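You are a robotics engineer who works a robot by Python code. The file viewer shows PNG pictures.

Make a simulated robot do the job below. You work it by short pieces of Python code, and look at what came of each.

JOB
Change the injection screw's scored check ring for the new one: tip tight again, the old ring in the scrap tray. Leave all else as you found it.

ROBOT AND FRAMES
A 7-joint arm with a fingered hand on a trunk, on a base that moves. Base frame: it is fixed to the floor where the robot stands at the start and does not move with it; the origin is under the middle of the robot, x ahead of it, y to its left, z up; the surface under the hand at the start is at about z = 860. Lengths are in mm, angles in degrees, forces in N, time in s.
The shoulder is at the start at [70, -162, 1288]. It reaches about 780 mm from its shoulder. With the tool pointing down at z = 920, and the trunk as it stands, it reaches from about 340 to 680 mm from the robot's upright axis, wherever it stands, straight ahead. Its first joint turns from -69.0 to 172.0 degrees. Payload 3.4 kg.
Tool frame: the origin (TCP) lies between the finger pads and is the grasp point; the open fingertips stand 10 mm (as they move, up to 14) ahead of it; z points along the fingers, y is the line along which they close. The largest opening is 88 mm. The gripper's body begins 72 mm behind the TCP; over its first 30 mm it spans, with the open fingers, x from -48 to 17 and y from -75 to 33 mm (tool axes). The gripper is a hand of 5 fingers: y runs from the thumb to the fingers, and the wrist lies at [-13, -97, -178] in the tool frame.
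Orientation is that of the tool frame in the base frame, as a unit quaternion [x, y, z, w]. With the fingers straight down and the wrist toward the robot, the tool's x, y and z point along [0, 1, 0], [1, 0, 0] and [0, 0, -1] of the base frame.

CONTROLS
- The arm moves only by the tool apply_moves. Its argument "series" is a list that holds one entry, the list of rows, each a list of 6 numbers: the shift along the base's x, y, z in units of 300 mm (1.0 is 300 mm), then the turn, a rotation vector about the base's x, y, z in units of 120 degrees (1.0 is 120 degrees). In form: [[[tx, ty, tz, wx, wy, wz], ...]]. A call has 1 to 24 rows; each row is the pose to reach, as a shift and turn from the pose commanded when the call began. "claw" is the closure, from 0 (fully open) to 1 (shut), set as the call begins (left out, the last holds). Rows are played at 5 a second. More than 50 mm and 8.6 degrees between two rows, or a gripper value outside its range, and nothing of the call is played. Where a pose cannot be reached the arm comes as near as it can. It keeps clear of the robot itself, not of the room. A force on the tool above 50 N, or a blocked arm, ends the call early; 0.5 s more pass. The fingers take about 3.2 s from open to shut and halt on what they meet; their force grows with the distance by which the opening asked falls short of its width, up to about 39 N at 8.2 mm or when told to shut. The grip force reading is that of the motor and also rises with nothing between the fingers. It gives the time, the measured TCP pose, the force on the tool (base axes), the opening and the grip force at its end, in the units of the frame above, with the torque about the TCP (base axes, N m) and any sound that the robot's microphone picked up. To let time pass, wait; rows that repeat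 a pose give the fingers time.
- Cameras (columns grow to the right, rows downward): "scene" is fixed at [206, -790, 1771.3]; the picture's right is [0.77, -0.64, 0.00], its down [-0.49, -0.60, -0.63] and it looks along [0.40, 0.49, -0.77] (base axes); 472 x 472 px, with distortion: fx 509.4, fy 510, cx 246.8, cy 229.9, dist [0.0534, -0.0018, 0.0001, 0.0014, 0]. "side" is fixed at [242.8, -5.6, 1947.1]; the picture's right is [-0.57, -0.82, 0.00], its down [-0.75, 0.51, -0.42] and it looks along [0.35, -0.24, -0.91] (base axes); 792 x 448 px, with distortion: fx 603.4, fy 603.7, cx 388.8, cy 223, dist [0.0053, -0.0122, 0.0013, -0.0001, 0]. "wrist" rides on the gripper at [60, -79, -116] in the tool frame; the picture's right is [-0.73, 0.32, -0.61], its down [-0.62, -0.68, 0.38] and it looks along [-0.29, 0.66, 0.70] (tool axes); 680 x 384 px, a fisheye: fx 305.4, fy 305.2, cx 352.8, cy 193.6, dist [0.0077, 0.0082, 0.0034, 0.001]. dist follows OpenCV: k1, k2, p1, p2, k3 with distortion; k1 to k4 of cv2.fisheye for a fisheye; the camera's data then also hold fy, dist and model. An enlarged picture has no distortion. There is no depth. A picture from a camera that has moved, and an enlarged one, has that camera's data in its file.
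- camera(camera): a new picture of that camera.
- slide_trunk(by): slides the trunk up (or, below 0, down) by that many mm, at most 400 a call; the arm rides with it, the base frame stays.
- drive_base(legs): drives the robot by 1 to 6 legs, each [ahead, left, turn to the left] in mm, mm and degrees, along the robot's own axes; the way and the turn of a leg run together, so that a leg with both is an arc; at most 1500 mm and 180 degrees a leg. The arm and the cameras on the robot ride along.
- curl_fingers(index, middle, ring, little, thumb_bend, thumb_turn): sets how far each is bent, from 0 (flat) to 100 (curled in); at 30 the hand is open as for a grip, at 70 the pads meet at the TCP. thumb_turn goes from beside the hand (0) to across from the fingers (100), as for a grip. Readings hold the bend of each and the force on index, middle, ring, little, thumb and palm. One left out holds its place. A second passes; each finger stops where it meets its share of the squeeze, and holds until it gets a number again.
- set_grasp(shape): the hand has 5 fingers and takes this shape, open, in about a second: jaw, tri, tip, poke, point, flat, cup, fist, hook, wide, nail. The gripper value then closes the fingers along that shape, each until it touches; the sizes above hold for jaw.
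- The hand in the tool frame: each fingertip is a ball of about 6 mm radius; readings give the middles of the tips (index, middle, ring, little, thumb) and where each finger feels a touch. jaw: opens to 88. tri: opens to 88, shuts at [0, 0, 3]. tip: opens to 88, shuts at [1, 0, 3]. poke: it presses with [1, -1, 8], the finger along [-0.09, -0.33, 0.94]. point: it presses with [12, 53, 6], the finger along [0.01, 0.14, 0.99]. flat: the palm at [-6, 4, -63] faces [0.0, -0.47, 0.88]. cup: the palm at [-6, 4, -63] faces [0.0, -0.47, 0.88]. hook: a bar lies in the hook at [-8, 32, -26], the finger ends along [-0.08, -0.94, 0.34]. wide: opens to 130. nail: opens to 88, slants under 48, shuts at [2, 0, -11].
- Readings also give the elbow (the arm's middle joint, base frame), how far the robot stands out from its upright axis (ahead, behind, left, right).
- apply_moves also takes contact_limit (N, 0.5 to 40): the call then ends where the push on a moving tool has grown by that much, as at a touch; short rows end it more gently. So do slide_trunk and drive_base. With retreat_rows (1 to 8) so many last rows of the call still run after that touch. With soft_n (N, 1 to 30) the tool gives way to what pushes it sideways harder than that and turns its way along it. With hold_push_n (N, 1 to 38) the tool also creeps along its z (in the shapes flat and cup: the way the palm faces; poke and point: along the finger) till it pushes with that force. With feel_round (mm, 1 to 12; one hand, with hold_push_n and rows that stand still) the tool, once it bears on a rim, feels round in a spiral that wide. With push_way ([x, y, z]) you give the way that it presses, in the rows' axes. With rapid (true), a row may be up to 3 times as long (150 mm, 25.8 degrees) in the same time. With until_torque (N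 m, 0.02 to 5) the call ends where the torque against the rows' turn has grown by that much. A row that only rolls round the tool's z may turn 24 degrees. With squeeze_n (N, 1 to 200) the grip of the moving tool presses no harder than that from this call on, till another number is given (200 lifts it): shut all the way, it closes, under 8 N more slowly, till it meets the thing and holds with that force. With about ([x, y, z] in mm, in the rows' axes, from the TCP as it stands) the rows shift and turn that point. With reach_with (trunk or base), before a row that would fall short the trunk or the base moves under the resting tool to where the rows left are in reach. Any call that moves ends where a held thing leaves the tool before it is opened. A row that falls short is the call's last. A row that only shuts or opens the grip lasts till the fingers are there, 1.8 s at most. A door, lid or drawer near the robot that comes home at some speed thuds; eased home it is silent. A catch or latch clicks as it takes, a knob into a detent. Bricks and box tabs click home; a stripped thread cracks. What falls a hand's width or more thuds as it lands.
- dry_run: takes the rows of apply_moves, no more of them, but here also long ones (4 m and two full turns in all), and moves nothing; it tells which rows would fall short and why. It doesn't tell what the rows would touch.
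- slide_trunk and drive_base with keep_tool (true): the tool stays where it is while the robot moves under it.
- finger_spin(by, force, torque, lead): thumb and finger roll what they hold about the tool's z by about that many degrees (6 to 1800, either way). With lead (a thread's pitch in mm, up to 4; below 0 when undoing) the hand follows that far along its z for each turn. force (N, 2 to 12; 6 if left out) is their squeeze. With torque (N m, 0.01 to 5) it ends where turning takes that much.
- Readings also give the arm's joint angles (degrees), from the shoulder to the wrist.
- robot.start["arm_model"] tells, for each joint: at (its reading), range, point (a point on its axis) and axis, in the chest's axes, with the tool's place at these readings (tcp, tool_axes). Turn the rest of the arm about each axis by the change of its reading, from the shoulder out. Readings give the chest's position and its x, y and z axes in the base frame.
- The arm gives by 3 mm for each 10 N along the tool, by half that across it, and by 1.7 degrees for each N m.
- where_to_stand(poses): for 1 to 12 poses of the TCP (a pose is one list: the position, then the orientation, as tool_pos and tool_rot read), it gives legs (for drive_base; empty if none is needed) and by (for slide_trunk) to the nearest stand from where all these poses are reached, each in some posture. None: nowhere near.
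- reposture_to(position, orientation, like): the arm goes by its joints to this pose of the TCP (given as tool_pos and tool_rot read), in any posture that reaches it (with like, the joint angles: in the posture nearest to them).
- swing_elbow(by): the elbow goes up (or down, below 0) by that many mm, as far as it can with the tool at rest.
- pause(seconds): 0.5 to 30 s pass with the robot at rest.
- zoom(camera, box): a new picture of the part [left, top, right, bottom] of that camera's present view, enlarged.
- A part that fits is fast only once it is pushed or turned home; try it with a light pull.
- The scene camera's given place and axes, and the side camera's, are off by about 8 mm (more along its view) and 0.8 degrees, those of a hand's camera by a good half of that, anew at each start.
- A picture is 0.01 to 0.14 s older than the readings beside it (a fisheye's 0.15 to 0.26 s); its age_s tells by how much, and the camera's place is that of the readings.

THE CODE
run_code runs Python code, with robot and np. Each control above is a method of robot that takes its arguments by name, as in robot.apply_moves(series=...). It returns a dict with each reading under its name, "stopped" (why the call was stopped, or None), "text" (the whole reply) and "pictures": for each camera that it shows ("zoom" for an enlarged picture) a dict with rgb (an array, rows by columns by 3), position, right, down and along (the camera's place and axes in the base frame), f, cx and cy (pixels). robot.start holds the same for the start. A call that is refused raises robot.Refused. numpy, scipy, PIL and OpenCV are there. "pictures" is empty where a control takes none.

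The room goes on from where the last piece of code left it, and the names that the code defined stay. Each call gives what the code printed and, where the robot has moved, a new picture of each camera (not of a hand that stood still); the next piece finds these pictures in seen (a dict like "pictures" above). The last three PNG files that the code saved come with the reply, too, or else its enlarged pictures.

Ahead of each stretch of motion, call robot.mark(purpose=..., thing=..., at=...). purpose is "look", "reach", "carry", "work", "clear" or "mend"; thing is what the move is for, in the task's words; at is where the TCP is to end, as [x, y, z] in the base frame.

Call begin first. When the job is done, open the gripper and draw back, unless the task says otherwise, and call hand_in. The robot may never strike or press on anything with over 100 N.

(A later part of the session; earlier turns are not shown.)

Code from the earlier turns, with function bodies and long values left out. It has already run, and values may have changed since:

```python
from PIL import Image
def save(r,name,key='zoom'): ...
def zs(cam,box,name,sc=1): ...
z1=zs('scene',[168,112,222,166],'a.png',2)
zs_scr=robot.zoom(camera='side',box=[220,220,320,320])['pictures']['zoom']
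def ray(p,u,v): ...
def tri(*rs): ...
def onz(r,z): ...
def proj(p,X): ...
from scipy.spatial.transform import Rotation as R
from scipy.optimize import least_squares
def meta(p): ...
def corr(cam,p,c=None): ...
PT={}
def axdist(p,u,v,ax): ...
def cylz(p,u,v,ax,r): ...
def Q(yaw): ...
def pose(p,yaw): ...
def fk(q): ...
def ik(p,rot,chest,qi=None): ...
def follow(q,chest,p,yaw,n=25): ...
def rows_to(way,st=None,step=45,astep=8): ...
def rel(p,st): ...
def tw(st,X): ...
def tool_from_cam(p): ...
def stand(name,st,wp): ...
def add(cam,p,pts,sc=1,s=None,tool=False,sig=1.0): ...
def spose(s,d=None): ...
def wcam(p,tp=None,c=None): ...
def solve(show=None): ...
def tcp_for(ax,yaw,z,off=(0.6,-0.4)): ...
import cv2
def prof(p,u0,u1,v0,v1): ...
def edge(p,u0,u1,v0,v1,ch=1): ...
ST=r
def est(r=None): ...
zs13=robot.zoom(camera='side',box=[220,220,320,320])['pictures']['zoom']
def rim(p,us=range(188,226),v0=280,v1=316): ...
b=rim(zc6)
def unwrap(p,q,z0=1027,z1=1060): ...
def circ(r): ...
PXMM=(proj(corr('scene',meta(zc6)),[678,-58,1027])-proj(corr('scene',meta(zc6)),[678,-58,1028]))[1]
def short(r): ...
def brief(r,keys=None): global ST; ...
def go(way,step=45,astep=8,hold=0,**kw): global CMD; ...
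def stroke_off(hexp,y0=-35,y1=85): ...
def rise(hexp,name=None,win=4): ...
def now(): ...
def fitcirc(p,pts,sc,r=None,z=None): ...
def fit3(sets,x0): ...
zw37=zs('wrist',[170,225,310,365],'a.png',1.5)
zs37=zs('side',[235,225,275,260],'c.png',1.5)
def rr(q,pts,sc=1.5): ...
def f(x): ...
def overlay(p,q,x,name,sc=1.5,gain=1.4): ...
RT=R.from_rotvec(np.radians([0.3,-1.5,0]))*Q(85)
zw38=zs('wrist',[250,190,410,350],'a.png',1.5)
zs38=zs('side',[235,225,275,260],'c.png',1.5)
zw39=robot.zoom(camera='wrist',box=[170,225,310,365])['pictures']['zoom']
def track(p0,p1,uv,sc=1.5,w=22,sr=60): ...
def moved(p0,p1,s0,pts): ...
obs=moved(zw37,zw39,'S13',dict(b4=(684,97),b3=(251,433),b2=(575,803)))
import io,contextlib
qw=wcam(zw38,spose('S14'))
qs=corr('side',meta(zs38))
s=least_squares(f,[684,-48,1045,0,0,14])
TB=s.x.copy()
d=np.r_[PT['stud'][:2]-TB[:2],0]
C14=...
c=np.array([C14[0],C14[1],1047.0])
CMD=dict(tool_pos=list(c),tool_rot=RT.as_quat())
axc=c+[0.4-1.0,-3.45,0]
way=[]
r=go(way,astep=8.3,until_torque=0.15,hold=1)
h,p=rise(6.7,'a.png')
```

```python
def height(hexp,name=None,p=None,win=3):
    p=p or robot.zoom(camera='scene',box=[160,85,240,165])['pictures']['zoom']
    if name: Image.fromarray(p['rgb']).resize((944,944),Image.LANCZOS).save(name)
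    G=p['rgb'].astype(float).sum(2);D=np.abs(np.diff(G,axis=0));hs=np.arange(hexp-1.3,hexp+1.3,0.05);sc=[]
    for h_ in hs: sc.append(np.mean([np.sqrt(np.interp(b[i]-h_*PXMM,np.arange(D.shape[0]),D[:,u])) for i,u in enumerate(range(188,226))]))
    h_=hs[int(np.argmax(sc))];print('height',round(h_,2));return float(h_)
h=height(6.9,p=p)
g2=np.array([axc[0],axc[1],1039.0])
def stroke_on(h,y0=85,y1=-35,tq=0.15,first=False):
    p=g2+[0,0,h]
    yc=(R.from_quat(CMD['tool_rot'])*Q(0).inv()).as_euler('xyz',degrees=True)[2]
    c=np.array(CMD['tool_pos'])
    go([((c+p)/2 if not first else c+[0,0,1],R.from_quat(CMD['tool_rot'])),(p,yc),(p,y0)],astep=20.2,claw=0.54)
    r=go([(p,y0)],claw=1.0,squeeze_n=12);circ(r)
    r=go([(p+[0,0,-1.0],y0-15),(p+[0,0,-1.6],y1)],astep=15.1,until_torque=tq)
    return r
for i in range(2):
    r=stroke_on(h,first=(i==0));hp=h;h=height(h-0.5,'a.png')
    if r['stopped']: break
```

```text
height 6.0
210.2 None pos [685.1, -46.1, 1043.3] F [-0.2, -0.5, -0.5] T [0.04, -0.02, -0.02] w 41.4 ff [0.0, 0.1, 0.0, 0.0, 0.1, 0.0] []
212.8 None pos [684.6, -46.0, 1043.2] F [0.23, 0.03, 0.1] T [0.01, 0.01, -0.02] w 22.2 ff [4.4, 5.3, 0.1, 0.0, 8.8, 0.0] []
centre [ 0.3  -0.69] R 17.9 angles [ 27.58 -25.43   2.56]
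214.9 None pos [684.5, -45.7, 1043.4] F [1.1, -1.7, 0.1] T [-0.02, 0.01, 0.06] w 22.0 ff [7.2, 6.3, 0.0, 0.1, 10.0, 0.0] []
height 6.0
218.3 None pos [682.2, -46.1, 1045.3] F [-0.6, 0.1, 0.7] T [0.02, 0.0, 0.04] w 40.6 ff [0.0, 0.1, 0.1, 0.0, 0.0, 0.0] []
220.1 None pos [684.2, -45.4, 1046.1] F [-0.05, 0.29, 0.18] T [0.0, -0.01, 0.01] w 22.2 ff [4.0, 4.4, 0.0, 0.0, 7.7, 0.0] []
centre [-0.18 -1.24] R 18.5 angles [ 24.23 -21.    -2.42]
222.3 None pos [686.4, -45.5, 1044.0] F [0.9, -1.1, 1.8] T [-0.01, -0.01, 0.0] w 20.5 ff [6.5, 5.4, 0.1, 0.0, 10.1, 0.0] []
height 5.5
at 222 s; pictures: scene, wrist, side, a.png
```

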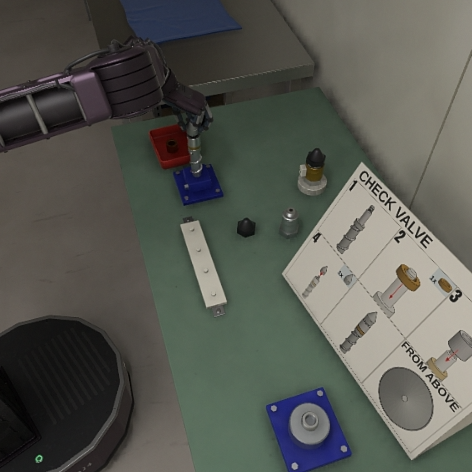

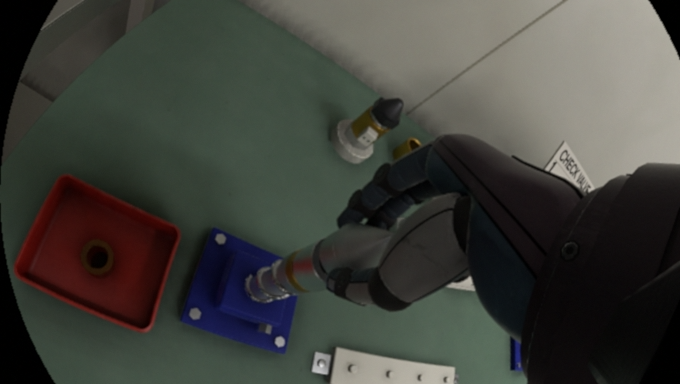

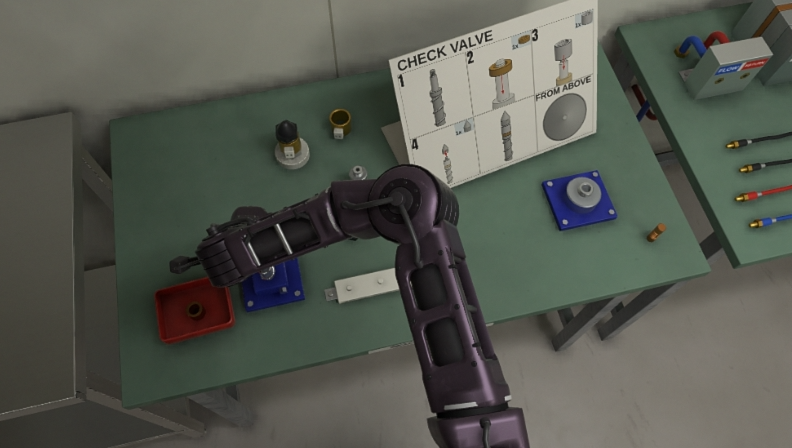

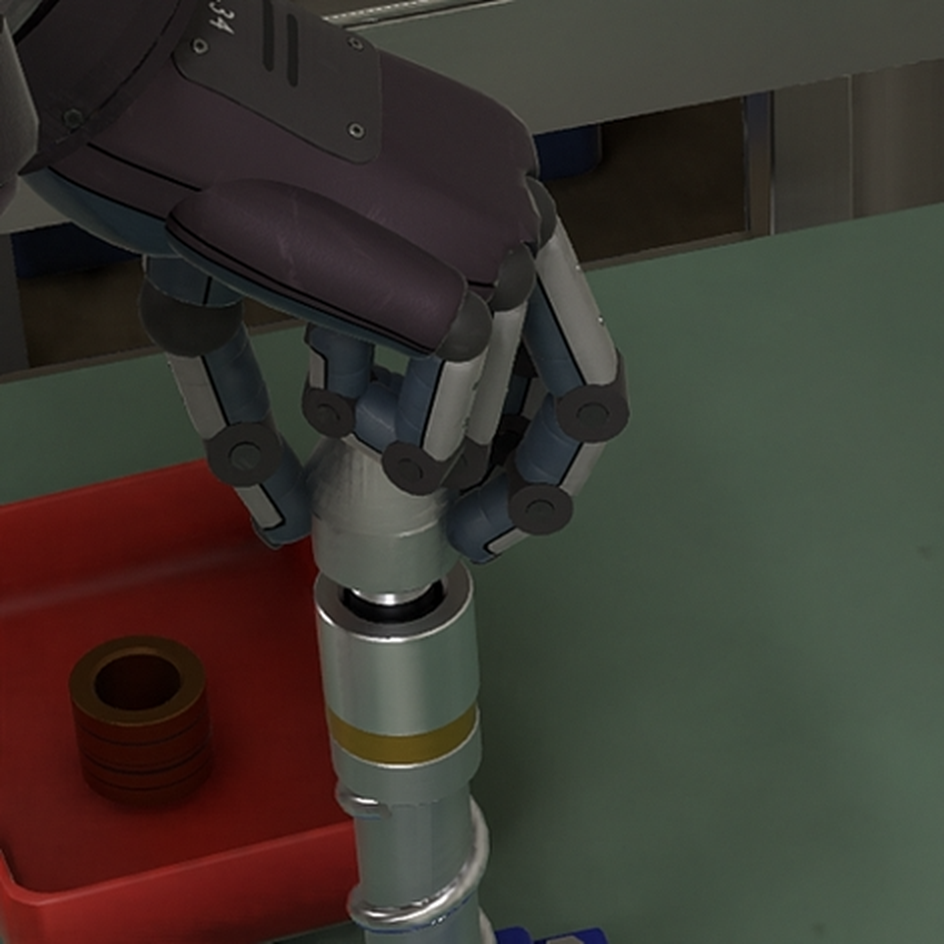

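```python
g2=g2+[0.3,-0.8,0]
for i in range(9):
    r=stroke_on(h);hp=h;h=height(h-0.6,'a.png')
    if abs(h-(hp-0.6))>0.45: print('height doubtful');h=hp-0.6
    if r['stopped'] or h<0.8 or r['wrist_torque'][2]>0.12: break
```

```text
225.6 None pos [682.7, -47.2, 1045.1] F [0.6, -0.7, -1.3] T [0.03, 0.01, 0.01] w 40.6 ff [0.1, 0.0, 0.0, 0.0, 0.1, 0.0] []
227.4 None pos [683.9, -45.1, 1045.2] F [0.33, 0.21, 0.17] T [0.01, -0.01, -0.02] w 22.5 ff [3.8, 4.1, 0.0, 0.0, 7.3, 0.1] []
centre [-1.4  -1.54] R 19.0 angles [ 28.01 -20.68  -5.77]
229.5 None pos [684.3, -47.4, 1044.1] F [2.5, 1.9, 0.3] T [0.01, -0.05, 0.0] w 20.6 ff [5.9, 5.2, 0.0, 0.0, 9.0, 0.0] []
height 4.7
232.6 None pos [683.5, -44.8, 1044.7] F [-0.2, -0.4, -0.3] T [-0.05, 0.0, -0.04] w 39.7 ff [0.1, 0.1, 0.1, 0.0, 0.0, 0.0] []
234.2 None pos [683.2, -44.7, 1044.7] F [0.06, 0.57, 0.05] T [-0.01, 0.01, 0.01] w 21.0 ff [3.9, 4.3, 0.0, 0.0, 7.5, 0.0] []
centre [-0.66 -1.07] R 18.0 angles [ 29.05 -17.87  -2.42]
236.3 None pos [684.7, -46.5, 1043.4] F [2.8, 1.0, 3.0] T [0.0, -0.01, 0.01] w 19.5 ff [7.3, 5.9, 0.1, 0.0, 11.2, 0.1] []
height 4.15
239.4 None pos [684.2, -46.1, 1043.6] F [-1.1, 0.3, -0.5] T [-0.01, 0.01, -0.04] w 41.4 ff [0.0, 0.0, 0.1, 0.0, 0.0, 0.0] []
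241.2 None pos [684.4, -46.1, 1043.6] F [-0.06, 0.27, 0.06] T [0.03, -0.04, -0.01] w 21.6 ff [5.0, 3.7, 0.0, 0.1, 7.8, 0.1] []
centre [ 1.42 -0.31] R 17.9 angles [ 24.06 -26.32   4.88]
243.3 None pos [685.1, -46.1, 1041.3] F [2.1, 1.2, 2.0] T [-0.02, 0.0, 0.04] w 20.7 ff [7.9, 4.1, 0.0, 0.1, 10.8, 0.1] []
height 3.35
246.6 None pos [684.9, -46.3, 1042.5] F [-0.2, -0.5, 0.2] T [-0.01, -0.01, -0.04] w 40.4 ff [0.1, 0.0, 0.1, 0.0, 0.1, 0.1] []
248.4 None pos [685.0, -46.0, 1042.1] F [-0.09, 0.41, 0.05] T [-0.03, -0.01, 0.01] w 20.4 ff [6.2, 3.9, 0.0, 0.0, 10.2, 0.1] []
centre [ 1.79 -1.27] R 18.1 angles [ 19.7  -30.82   5.98]
250.5 None pos [685.0, -46.8, 1040.5] F [0.0, -0.8, 1.1] T [0.01, 0.0, 0.06] w 19.2 ff [8.8, 5.5, 0.0, 0.0, 12.1, 0.0] []
height 3.15
254.3 None pos [684.2, -46.9, 1041.0] F [-0.9, -0.4, -0.5] T [-0.01, -0.02, -0.03] w 40.7 ff [0.0, 0.0, 0.0, 0.1, 0.0, 0.0] []
256.9 None pos [684.3, -46.5, 1041.1] F [-0.31, 0.15, -0.03] T [-0.02, 0.02, 0.01] w 20.3 ff [5.8, 5.2, 0.0, 0.1, 10.5, 0.1] []
centre [-1.06 -1.1 ] R 17.7 angles [ 30.79 -17.23  -1.16]
259.0 None pos [684.0, -47.2, 1040.5] F [2.3, 0.9, 0.2] T [0.02, 0.04, 0.03] w 19.3 ff [7.9, 4.8, 0.0, 0.0, 10.9, 0.0] []
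height 2.5
262.7 None pos [684.6, -46.3, 1041.1] F [0.5, -0.7, 0.6] T [0.01, 0.01, -0.01] w 39.7 ff [0.0, 0.0, 0.0, 0.0, 0.1, 0.0] []
264.9 None pos [684.5, -46.5, 1040.7] F [0.13, 0.15, -0.17] T [-0.04, 0.01, -0.02] w 21.1 ff [4.4, 4.5, 0.0, 0.1, 7.7, 0.1] []
centre [-0.84 -0.99] R 17.6 angles [ 27.14 -16.67  -3.06]
266.9 None pos [684.5, -47.1, 1039.6] F [1.6, -0.7, -0.2] T [-0.06, -0.04, 0.04] w 18.7 ff [7.0, 5.6, 0.1, 0.0, 10.7, 0.0] []
height 2.0
270.5 None pos [685.1, -47.5, 1040.3] F [-0.3, -0.3, -0.4] T [0.03, 0.0, 0.01] w 41.0 ff [0.0, 0.0, 0.0, 0.0, 0.0, 0.0] []
273.1 None pos [684.6, -47.3, 1040.2] F [0.16, 0.71, 0.07] T [0.04, 0.0, 0.01] w 20.1 ff [5.8, 4.4, 0.0, 0.1, 9.3, 0.0] []
centre [-0.1  -0.54] R 17.7 angles [ 27.67 -25.49  -0.65]
275.8 None pos [684.1, -47.9, 1040.2] F [1.2, -3.4, 0.1] T [0.04, -0.03, -0.01] w 20.2 ff [6.8, 6.1, 0.0, 0.0, 9.6, 0.0] []
height 1.3
279.8 None pos [684.7, -46.1, 1039.1] F [0.4, 0.5, 0.2] T [0.01, 0.03, 0.01] w 41.2 ff [0.0, 0.0, 0.0, 0.0, 0.1, 0.0] []
281.9 None pos [684.6, -46.1, 1039.0] F [0.17, 0.21, -0.24] T [0.0, -0.02, -0.02] w 21.4 ff [3.6, 5.3, 0.0, 0.0, 8.1, 0.0] []
centre [ 0.02 -0.24] R 17.6 angles [ 22.36 -23.2   -0.26]
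283.9 None pos [683.9, -46.4, 1038.6] F [-0.3, -1.4, 1.4] T [-0.04, 0.02, 0.01] w 20.5 ff [4.8, 7.2, 0.0, 0.0, 11.1, 0.0] []
height 0.7
at 284 s; pictures: scene, wrist, side, a.png
```

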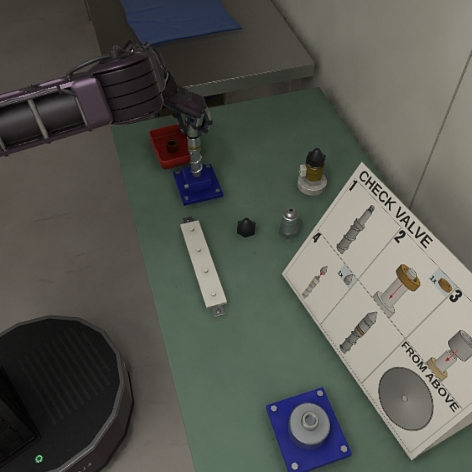

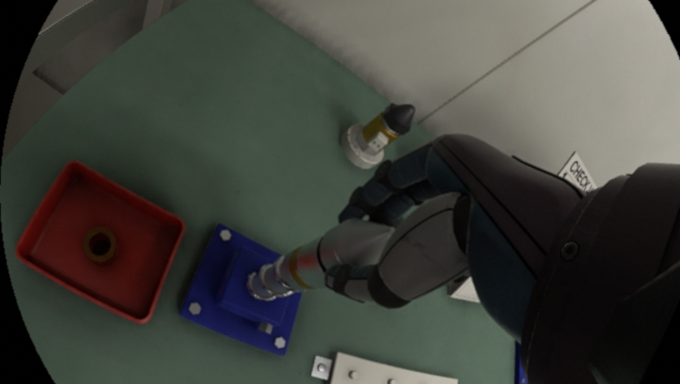

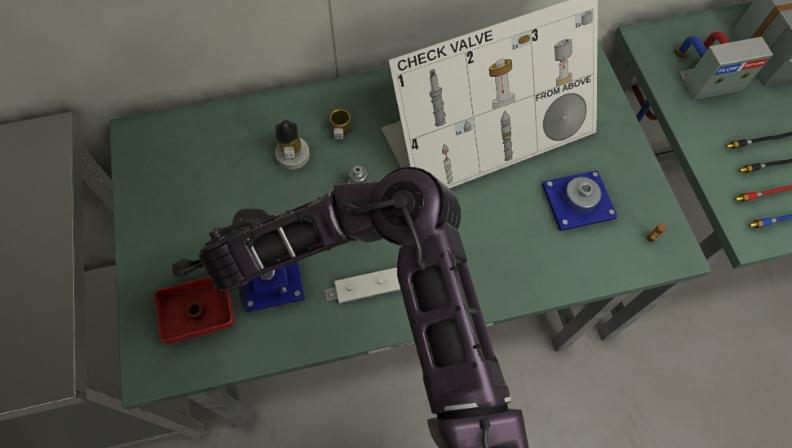

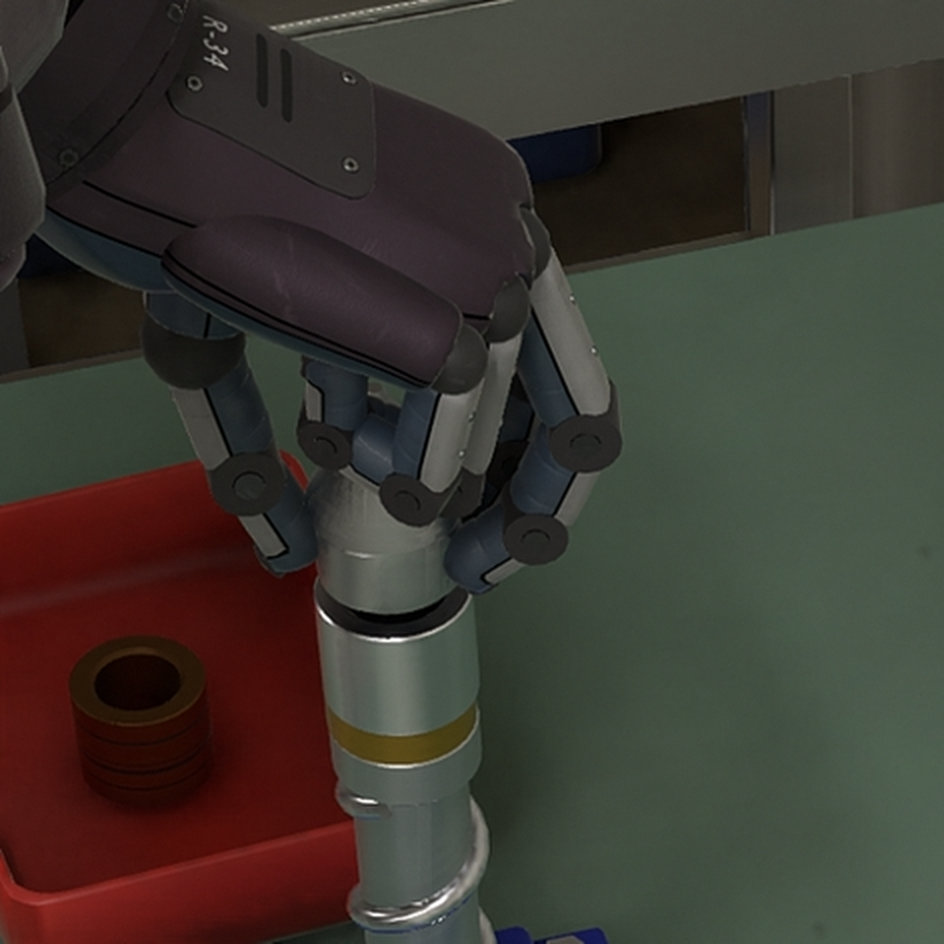

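```python
r=stroke_on(h);h=height(h-0.6,'a.png');circ(r)
p=g2+[0,0,-0.3]
yc=(R.from_quat(CMD['tool_rot'])*Q(0).inv()).as_euler('xyz',degrees=True)[2]
go([(p,yc),(p,yc),(p,60)],astep=20.2,claw=0.54)
r=go([(p,60)],claw=1.0,squeeze_n=28);circ(r)
r=go([(p,20)],astep=4,until_torque=0.5);circ(r)
h=height(0,'a.png')
```

```text
287.6 None pos [684.7, -44.4, 1037.5] F [-0.3, 0.1, -0.6] T [0.04, -0.01, -0.01] w 40.8 ff [0.1, 0.1, 0.0, 0.0, 0.0, 0.1] []
289.4 None pos [683.0, -46.2, 1038.0] F [0.07, -0.49, -0.01] T [-0.01, -0.01, -0.03] w 20.8 ff [5.6, 4.4, 0.0, 0.0, 11.7, 0.0] []
centre [-1.77 -1.24] R 18.1 angles [ 27.82 -21.79  -5.58]
291.6 None pos [684.9, -46.1, 1036.8] F [2.0, 1.5, 1.5] T [0.01, 0.0, 0.07] w 19.9 ff [7.6, 5.8, 0.1, 0.0, 11.2, 0.0] []
height 0.15
centre [ 0.94 -0.26] R 17.7 angles [ 18.67 -26.3    9.56]
294.6 None pos [683.6, -46.6, 1037.7] F [-0.4, 1.1, -0.5] T [-0.02, -0.01, 0.03] w 40.1 ff [0.0, 0.0, 0.1, 0.0, 0.1, 0.1] []
296.1 None pos [684.4, -49.8, 1037.0] F [0.21, -0.26, 0.31] T [0.0, -0.04, -0.02] w 17.1 ff [13.1, 8.9, 0.0, 0.0, 24.5, 0.1] []
centre [1.42 1.39] R 17.4 angles [ 34.61 -57.23   1.06]
298.8 None pos [689.4, -48.9, 1037.1] F [13.4, -6.9, 0.7] T [0.29, -0.15, 0.03] w 12.0 ff [12.0, 13.0, 0.0, 0.0, 21.8, 0.0] []
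centre [ 5.75 -6.15] R 19.9 angles [  5.61 -23.79  89.58]
height 0.25
at 299 s; pictures: scene, wrist, side, a.png
```

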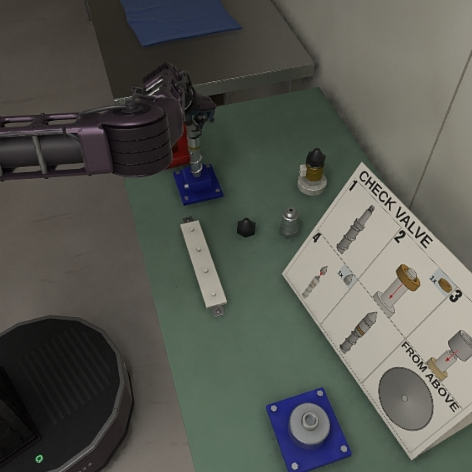

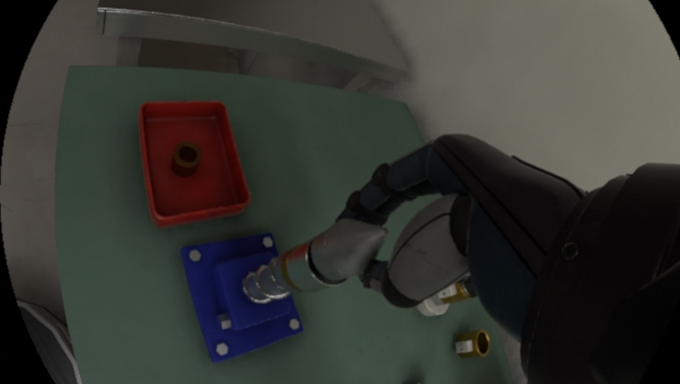

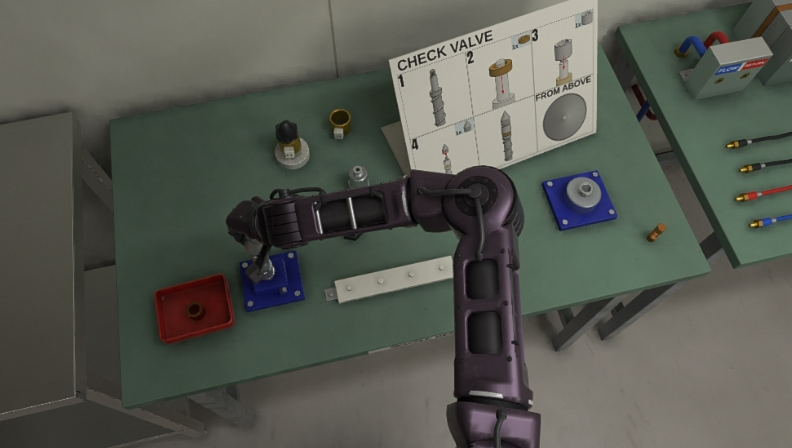

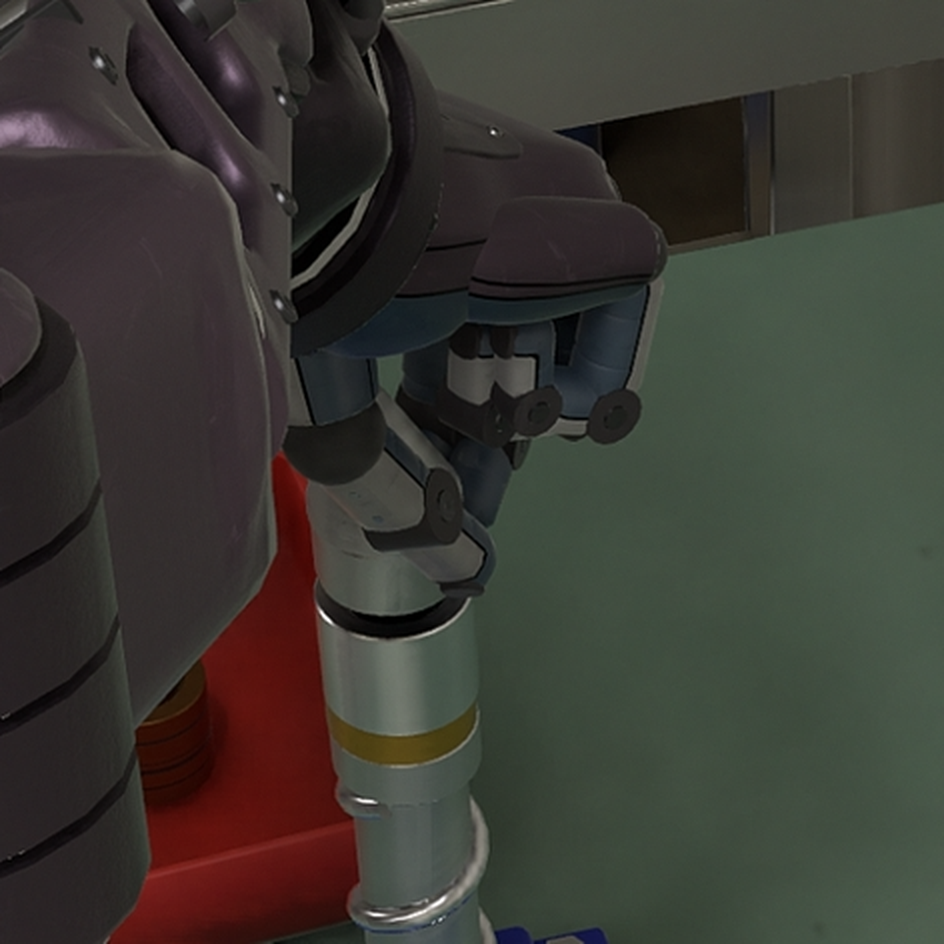

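```python
robot.mark(purpose='mend',thing='screw tip',at=[685.4,-46.7,1038.5])
p=g2+[0.5,0.3,0.3]
go([(p,20),(p,20),(p,20),(p,75)],astep=14,claw=0.5,hold=1);print(ST['fingertips'])
t,Rt=now();print(ST['joint angles'])
zw41=zs('wrist',[280,170,440,330],'a.png',1.5)
zs41=robot.zoom(camera='side',box=[220,220,320,320])['pictures']['zoom']
im=np.hstack([p_['rgb'][50:220,260:400] for p_ in (zs_scr,zs13,zs41)])
Image.fromarray(im).resize((im.shape[1]*4,im.shape[0]*4),Image.BICUBIC).save('b.png')
```

```text
302.3 None pos [685.0, -45.8, 1036.1] F [-0.5, 0.4, 0.2] T [-0.01, 0.01, 0.0] w 44.0 ff [0.0, 0.1, 0.1, 0.0, 0.1, 0.0] []
[[7.1, 28.5, 3.2], [-6.4, 27.9, 3.6], [-20.9, -6.0, -46.5], [-30.5, -6.7, -52.0], [0.4, -29.1, 2.4]]
now [ 685.3   -47.11 1037.52] [ 0.3  -0.02 75.24] cmd [ 686.12  -47.73 1039.3 ]
[86.1, 39.3, -97.2, 74.5, 118.4, -53.7, -51.8]
3.87 times; it has an f, cx and cy of its own 1182.6 307.9 95.8
at 302 s; pictures: scene, wrist, side, a.png, b.png
```

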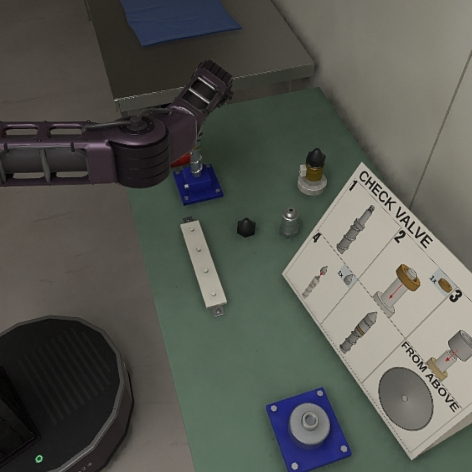

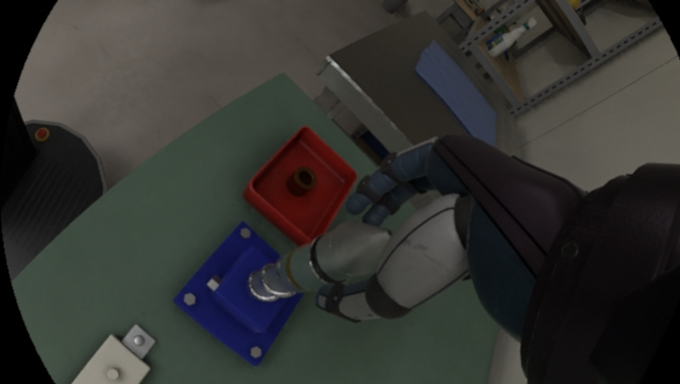

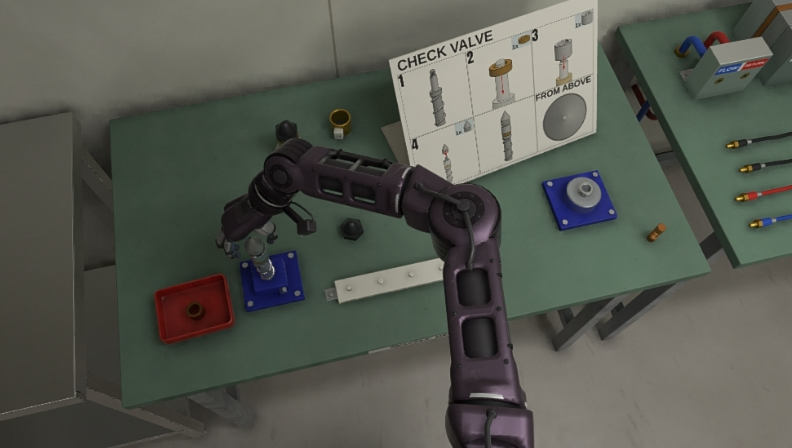

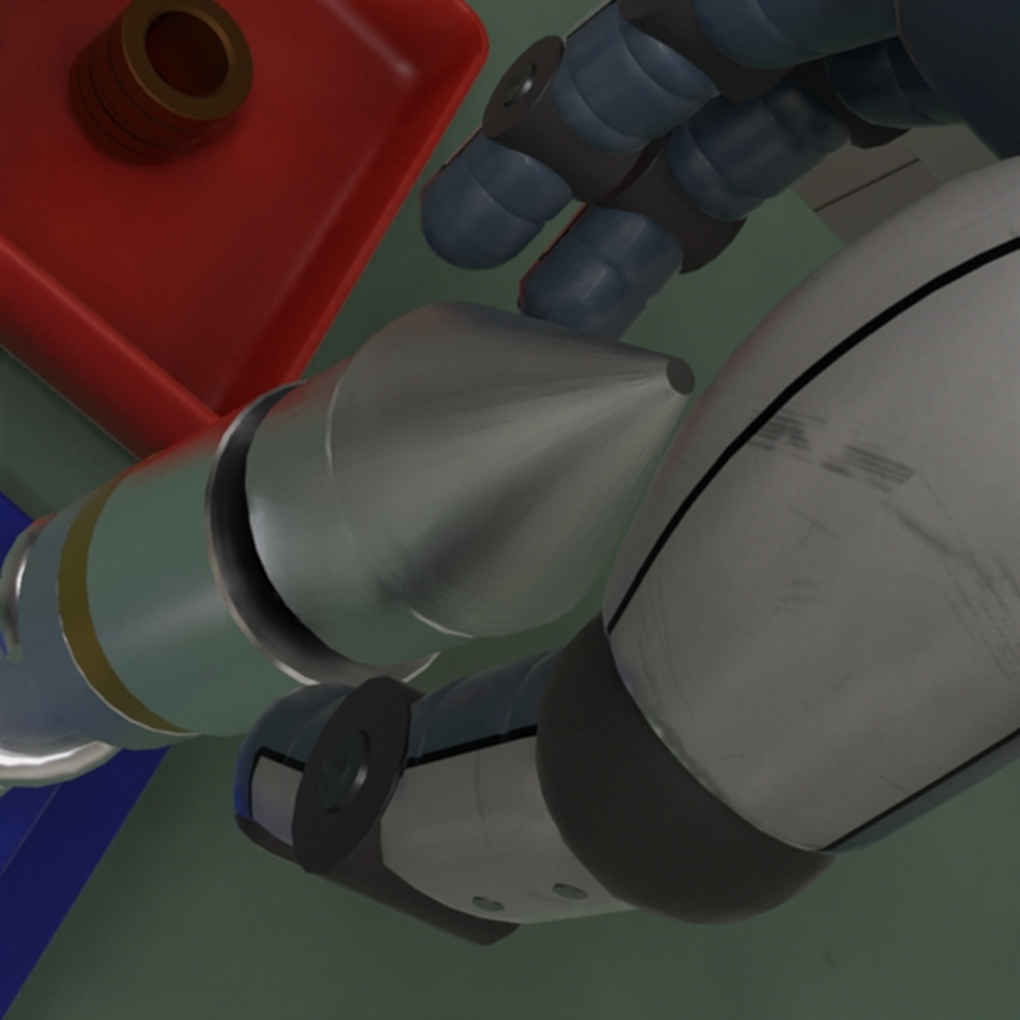

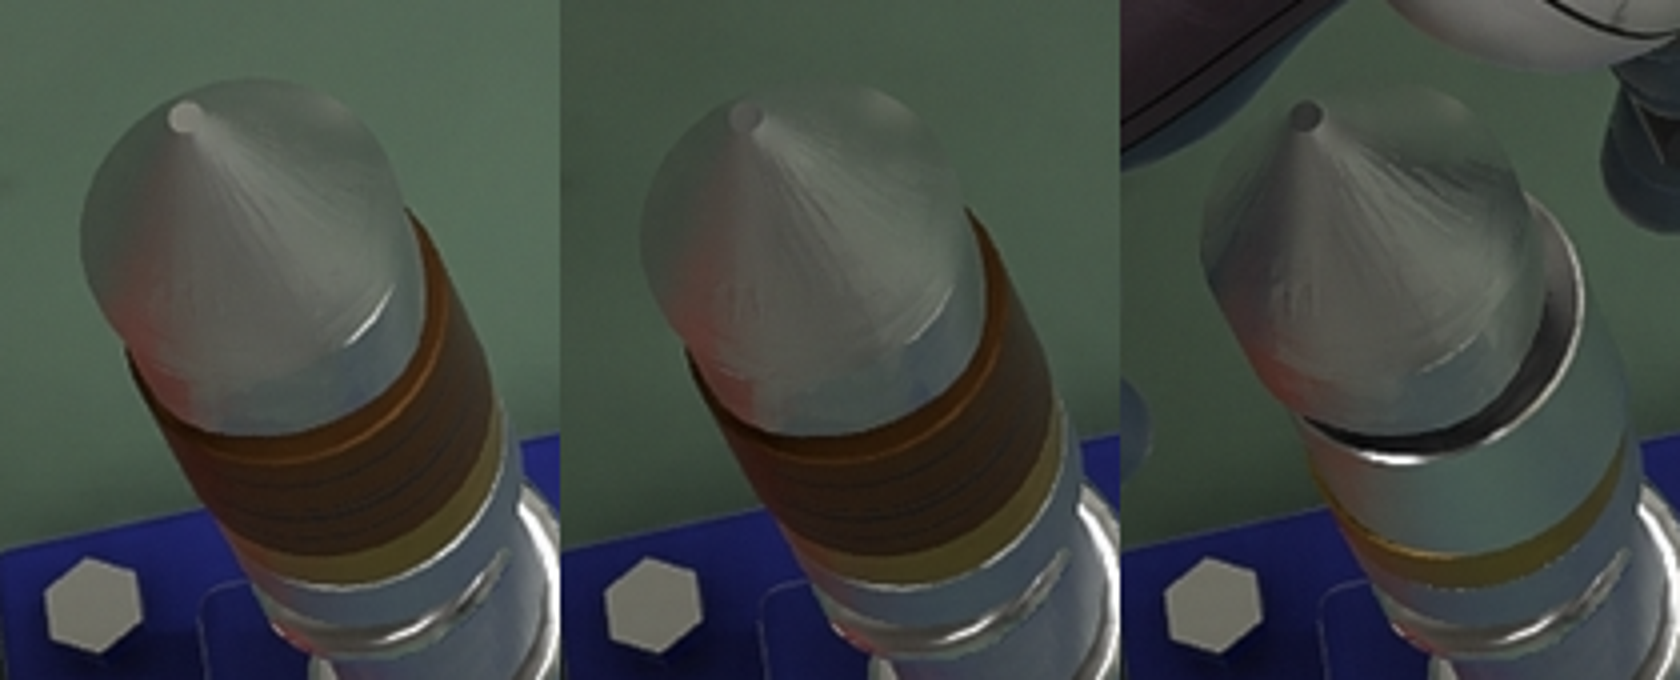

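```python
robot.mark(purpose='work',thing='screw tip',at=[685.4,-46.7,1038.5])
p=np.array(CMD['tool_pos'])+[0,0.3,0.8]
r=go([(p,75)],claw=1.0,squeeze_n=15);circ(r)
r=go([(p+[0,0,-.2],25)],astep=5,until_torque=0.2,hold=1);circ(r);print(r['fingertips'])
t,Rt=now()
h=height(0,'a.png')
zc42=zs('scene',[168,112,222,166],'b.png',2)
```

```text
304.0 None pos [686.3, -46.0, 1038.4] F [2.2, -0.3, 0.4] T [0.01, -0.05, 0.02] w 18.8 ff [6.7, 7.6, 0.0, 0.0, 13.4, 0.0] []
centre [ 1.19 -1.42] R 17.6 angles [ 18.55 -25.48   4.84]
306.7 stopped in row 7: the torque grew by the amount asked; the commanded pose is now the measured one pos [684.0, -45.4, 1039.6] F [-0.6, 1.2, 0.0] T [0.04, -0.03, 0.17] w 18.0 ff [9.7, 8.1, 0.0, 0.0, 14.8, 0.0] []
['stopped in row 7: the torque grew by the amount asked; the commanded pose is now the measured one']
centre [ 1.02 -1.45] R 17.6 angles [ 23.36 -24.95   4.31]
[[8.0, 14.7, 3.0], [-6.4, 14.5, 3.4], [-19.9, -4.0, -54.9], [-30.4, -5.3, -59.1], [-0.3, -19.0, 2.3]]
now [ 686.67  -46.48 1037.32] [ 0.35 -0.06 46.76] cmd [ 684.   -45.4 1039.6]
height 0.15
8.75 times; it has an f, cx and cy of its own 4458.2 688.6 1028.7
at 307 s; pictures: scene, wrist, side, a.png, b.png
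```

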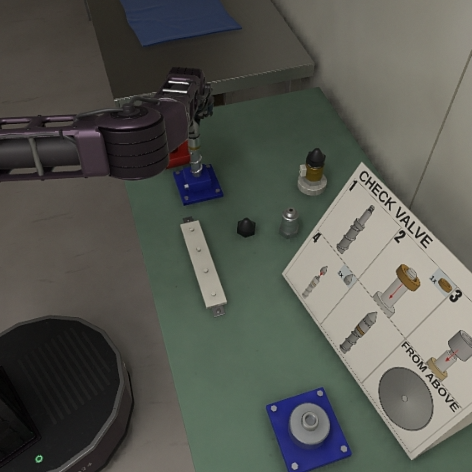

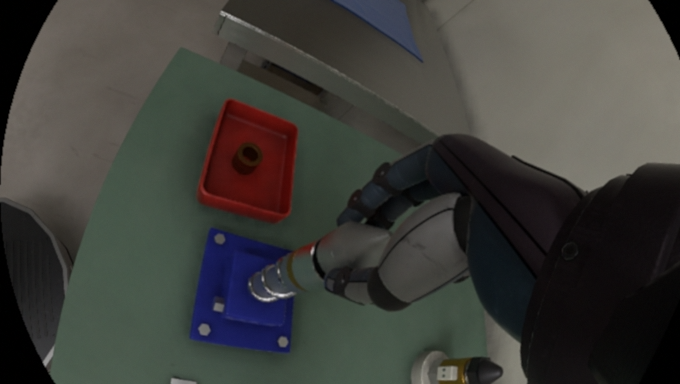

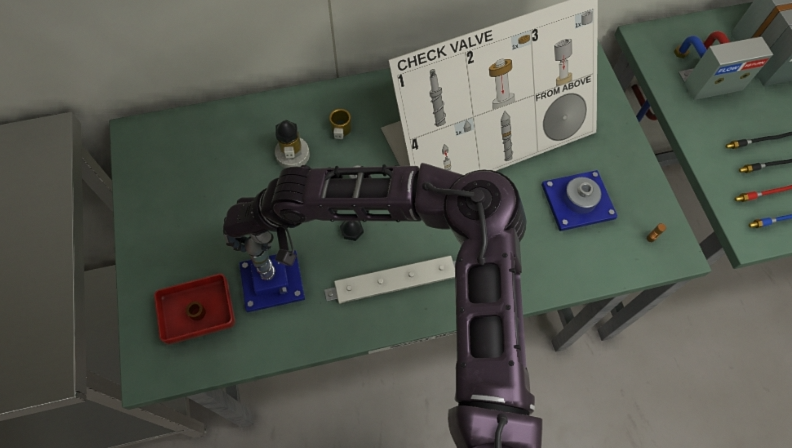

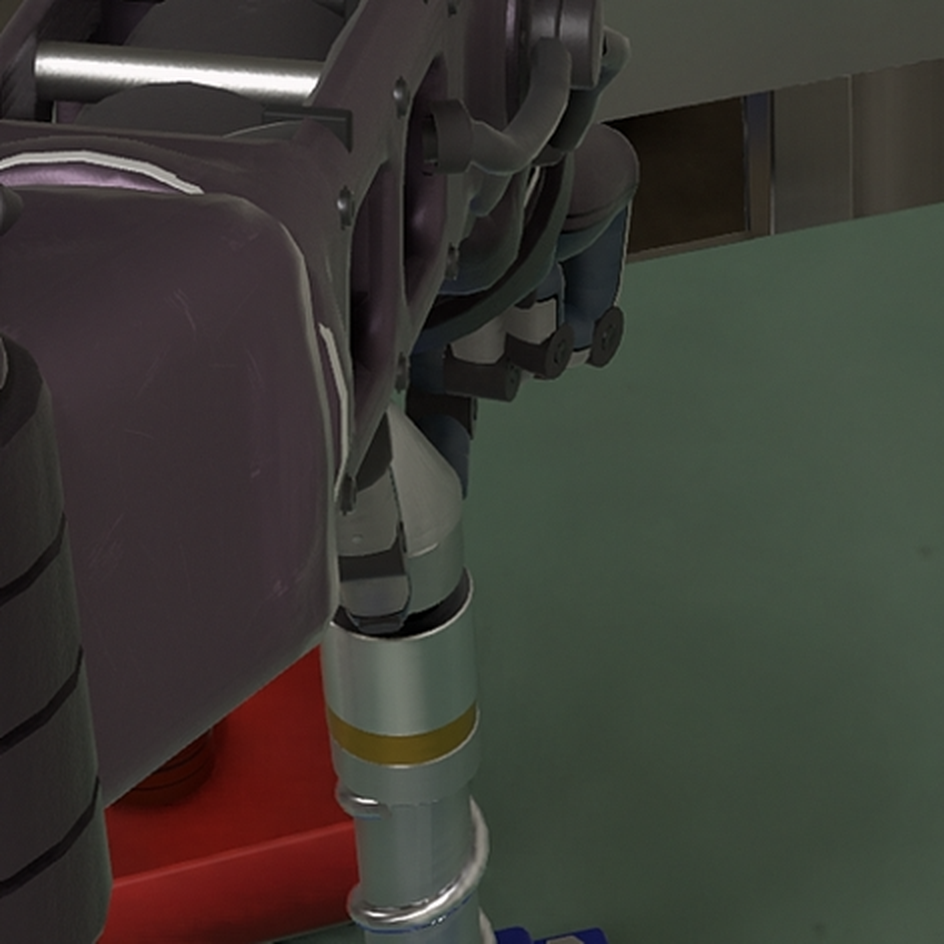

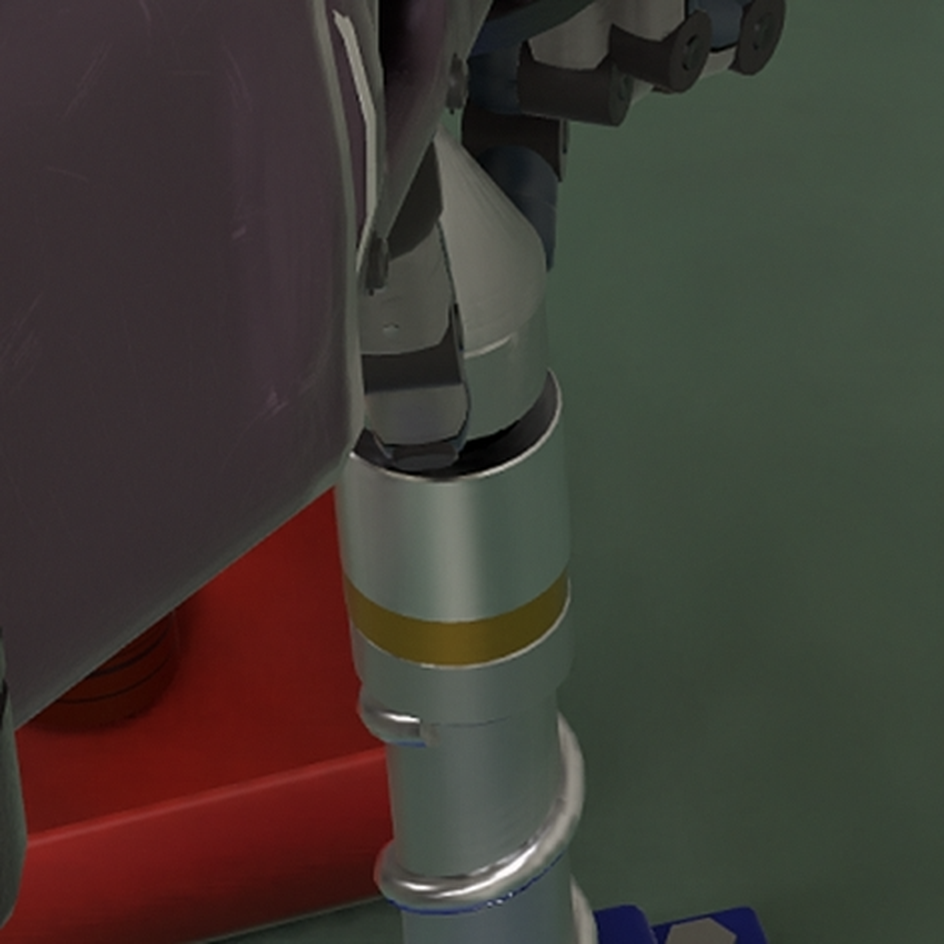

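```python
CMD=dict(tool_pos=[685.4,-46.2,1038.3],tool_rot=Q(46.8).as_quat());p=np.array(CMD['tool_pos'])
r=go([(p,12)],astep=2.5,until_torque=0.33,squeeze_n=22,hold=1);circ(r);print(r['fingertips'])
t,Rt=now()
h=height(0,'a.png')
zc43=zs('scene',[168,112,222,166],'b.png',2)
im=np.hstack([p_['rgb'][110:260,140:300] for p_ in (z1,zc43)])
Image.fromarray(im).resize((im.shape[1]*4,im.shape[0]*4),Image.BICUBIC).save('c.png')
```

```text
310.2 None pos [686.6, -48.9, 1036.9] F [3.5, -3.9, 0.1] T [0.01, -0.06, 0.36] w 16.0 ff [14.4, 11.2, 0.0, 0.0, 25.8, 0.0] []
centre [ 2.05 -2.02] R 17.7 angles [ 19.61 -26.96  16.86]
[[8.0, 14.7, 3.0], [-6.0, 13.8, 2.9], [-19.9, -4.0, -54.9], [-30.4, -5.3, -59.1], [-3.1, -19.0, 2.2]]
now [ 688.39  -48.62 1037.79] [ 0.2  -0.29 11.87] cmd [ 685.4  -46.2 1038.3]
height 0.1
8.75 times; it has an f, cx and cy of its own 4458.2 688.6 1028.7
at 310 s; pictures: scene, wrist, side, a.png, b.png, c.png
```

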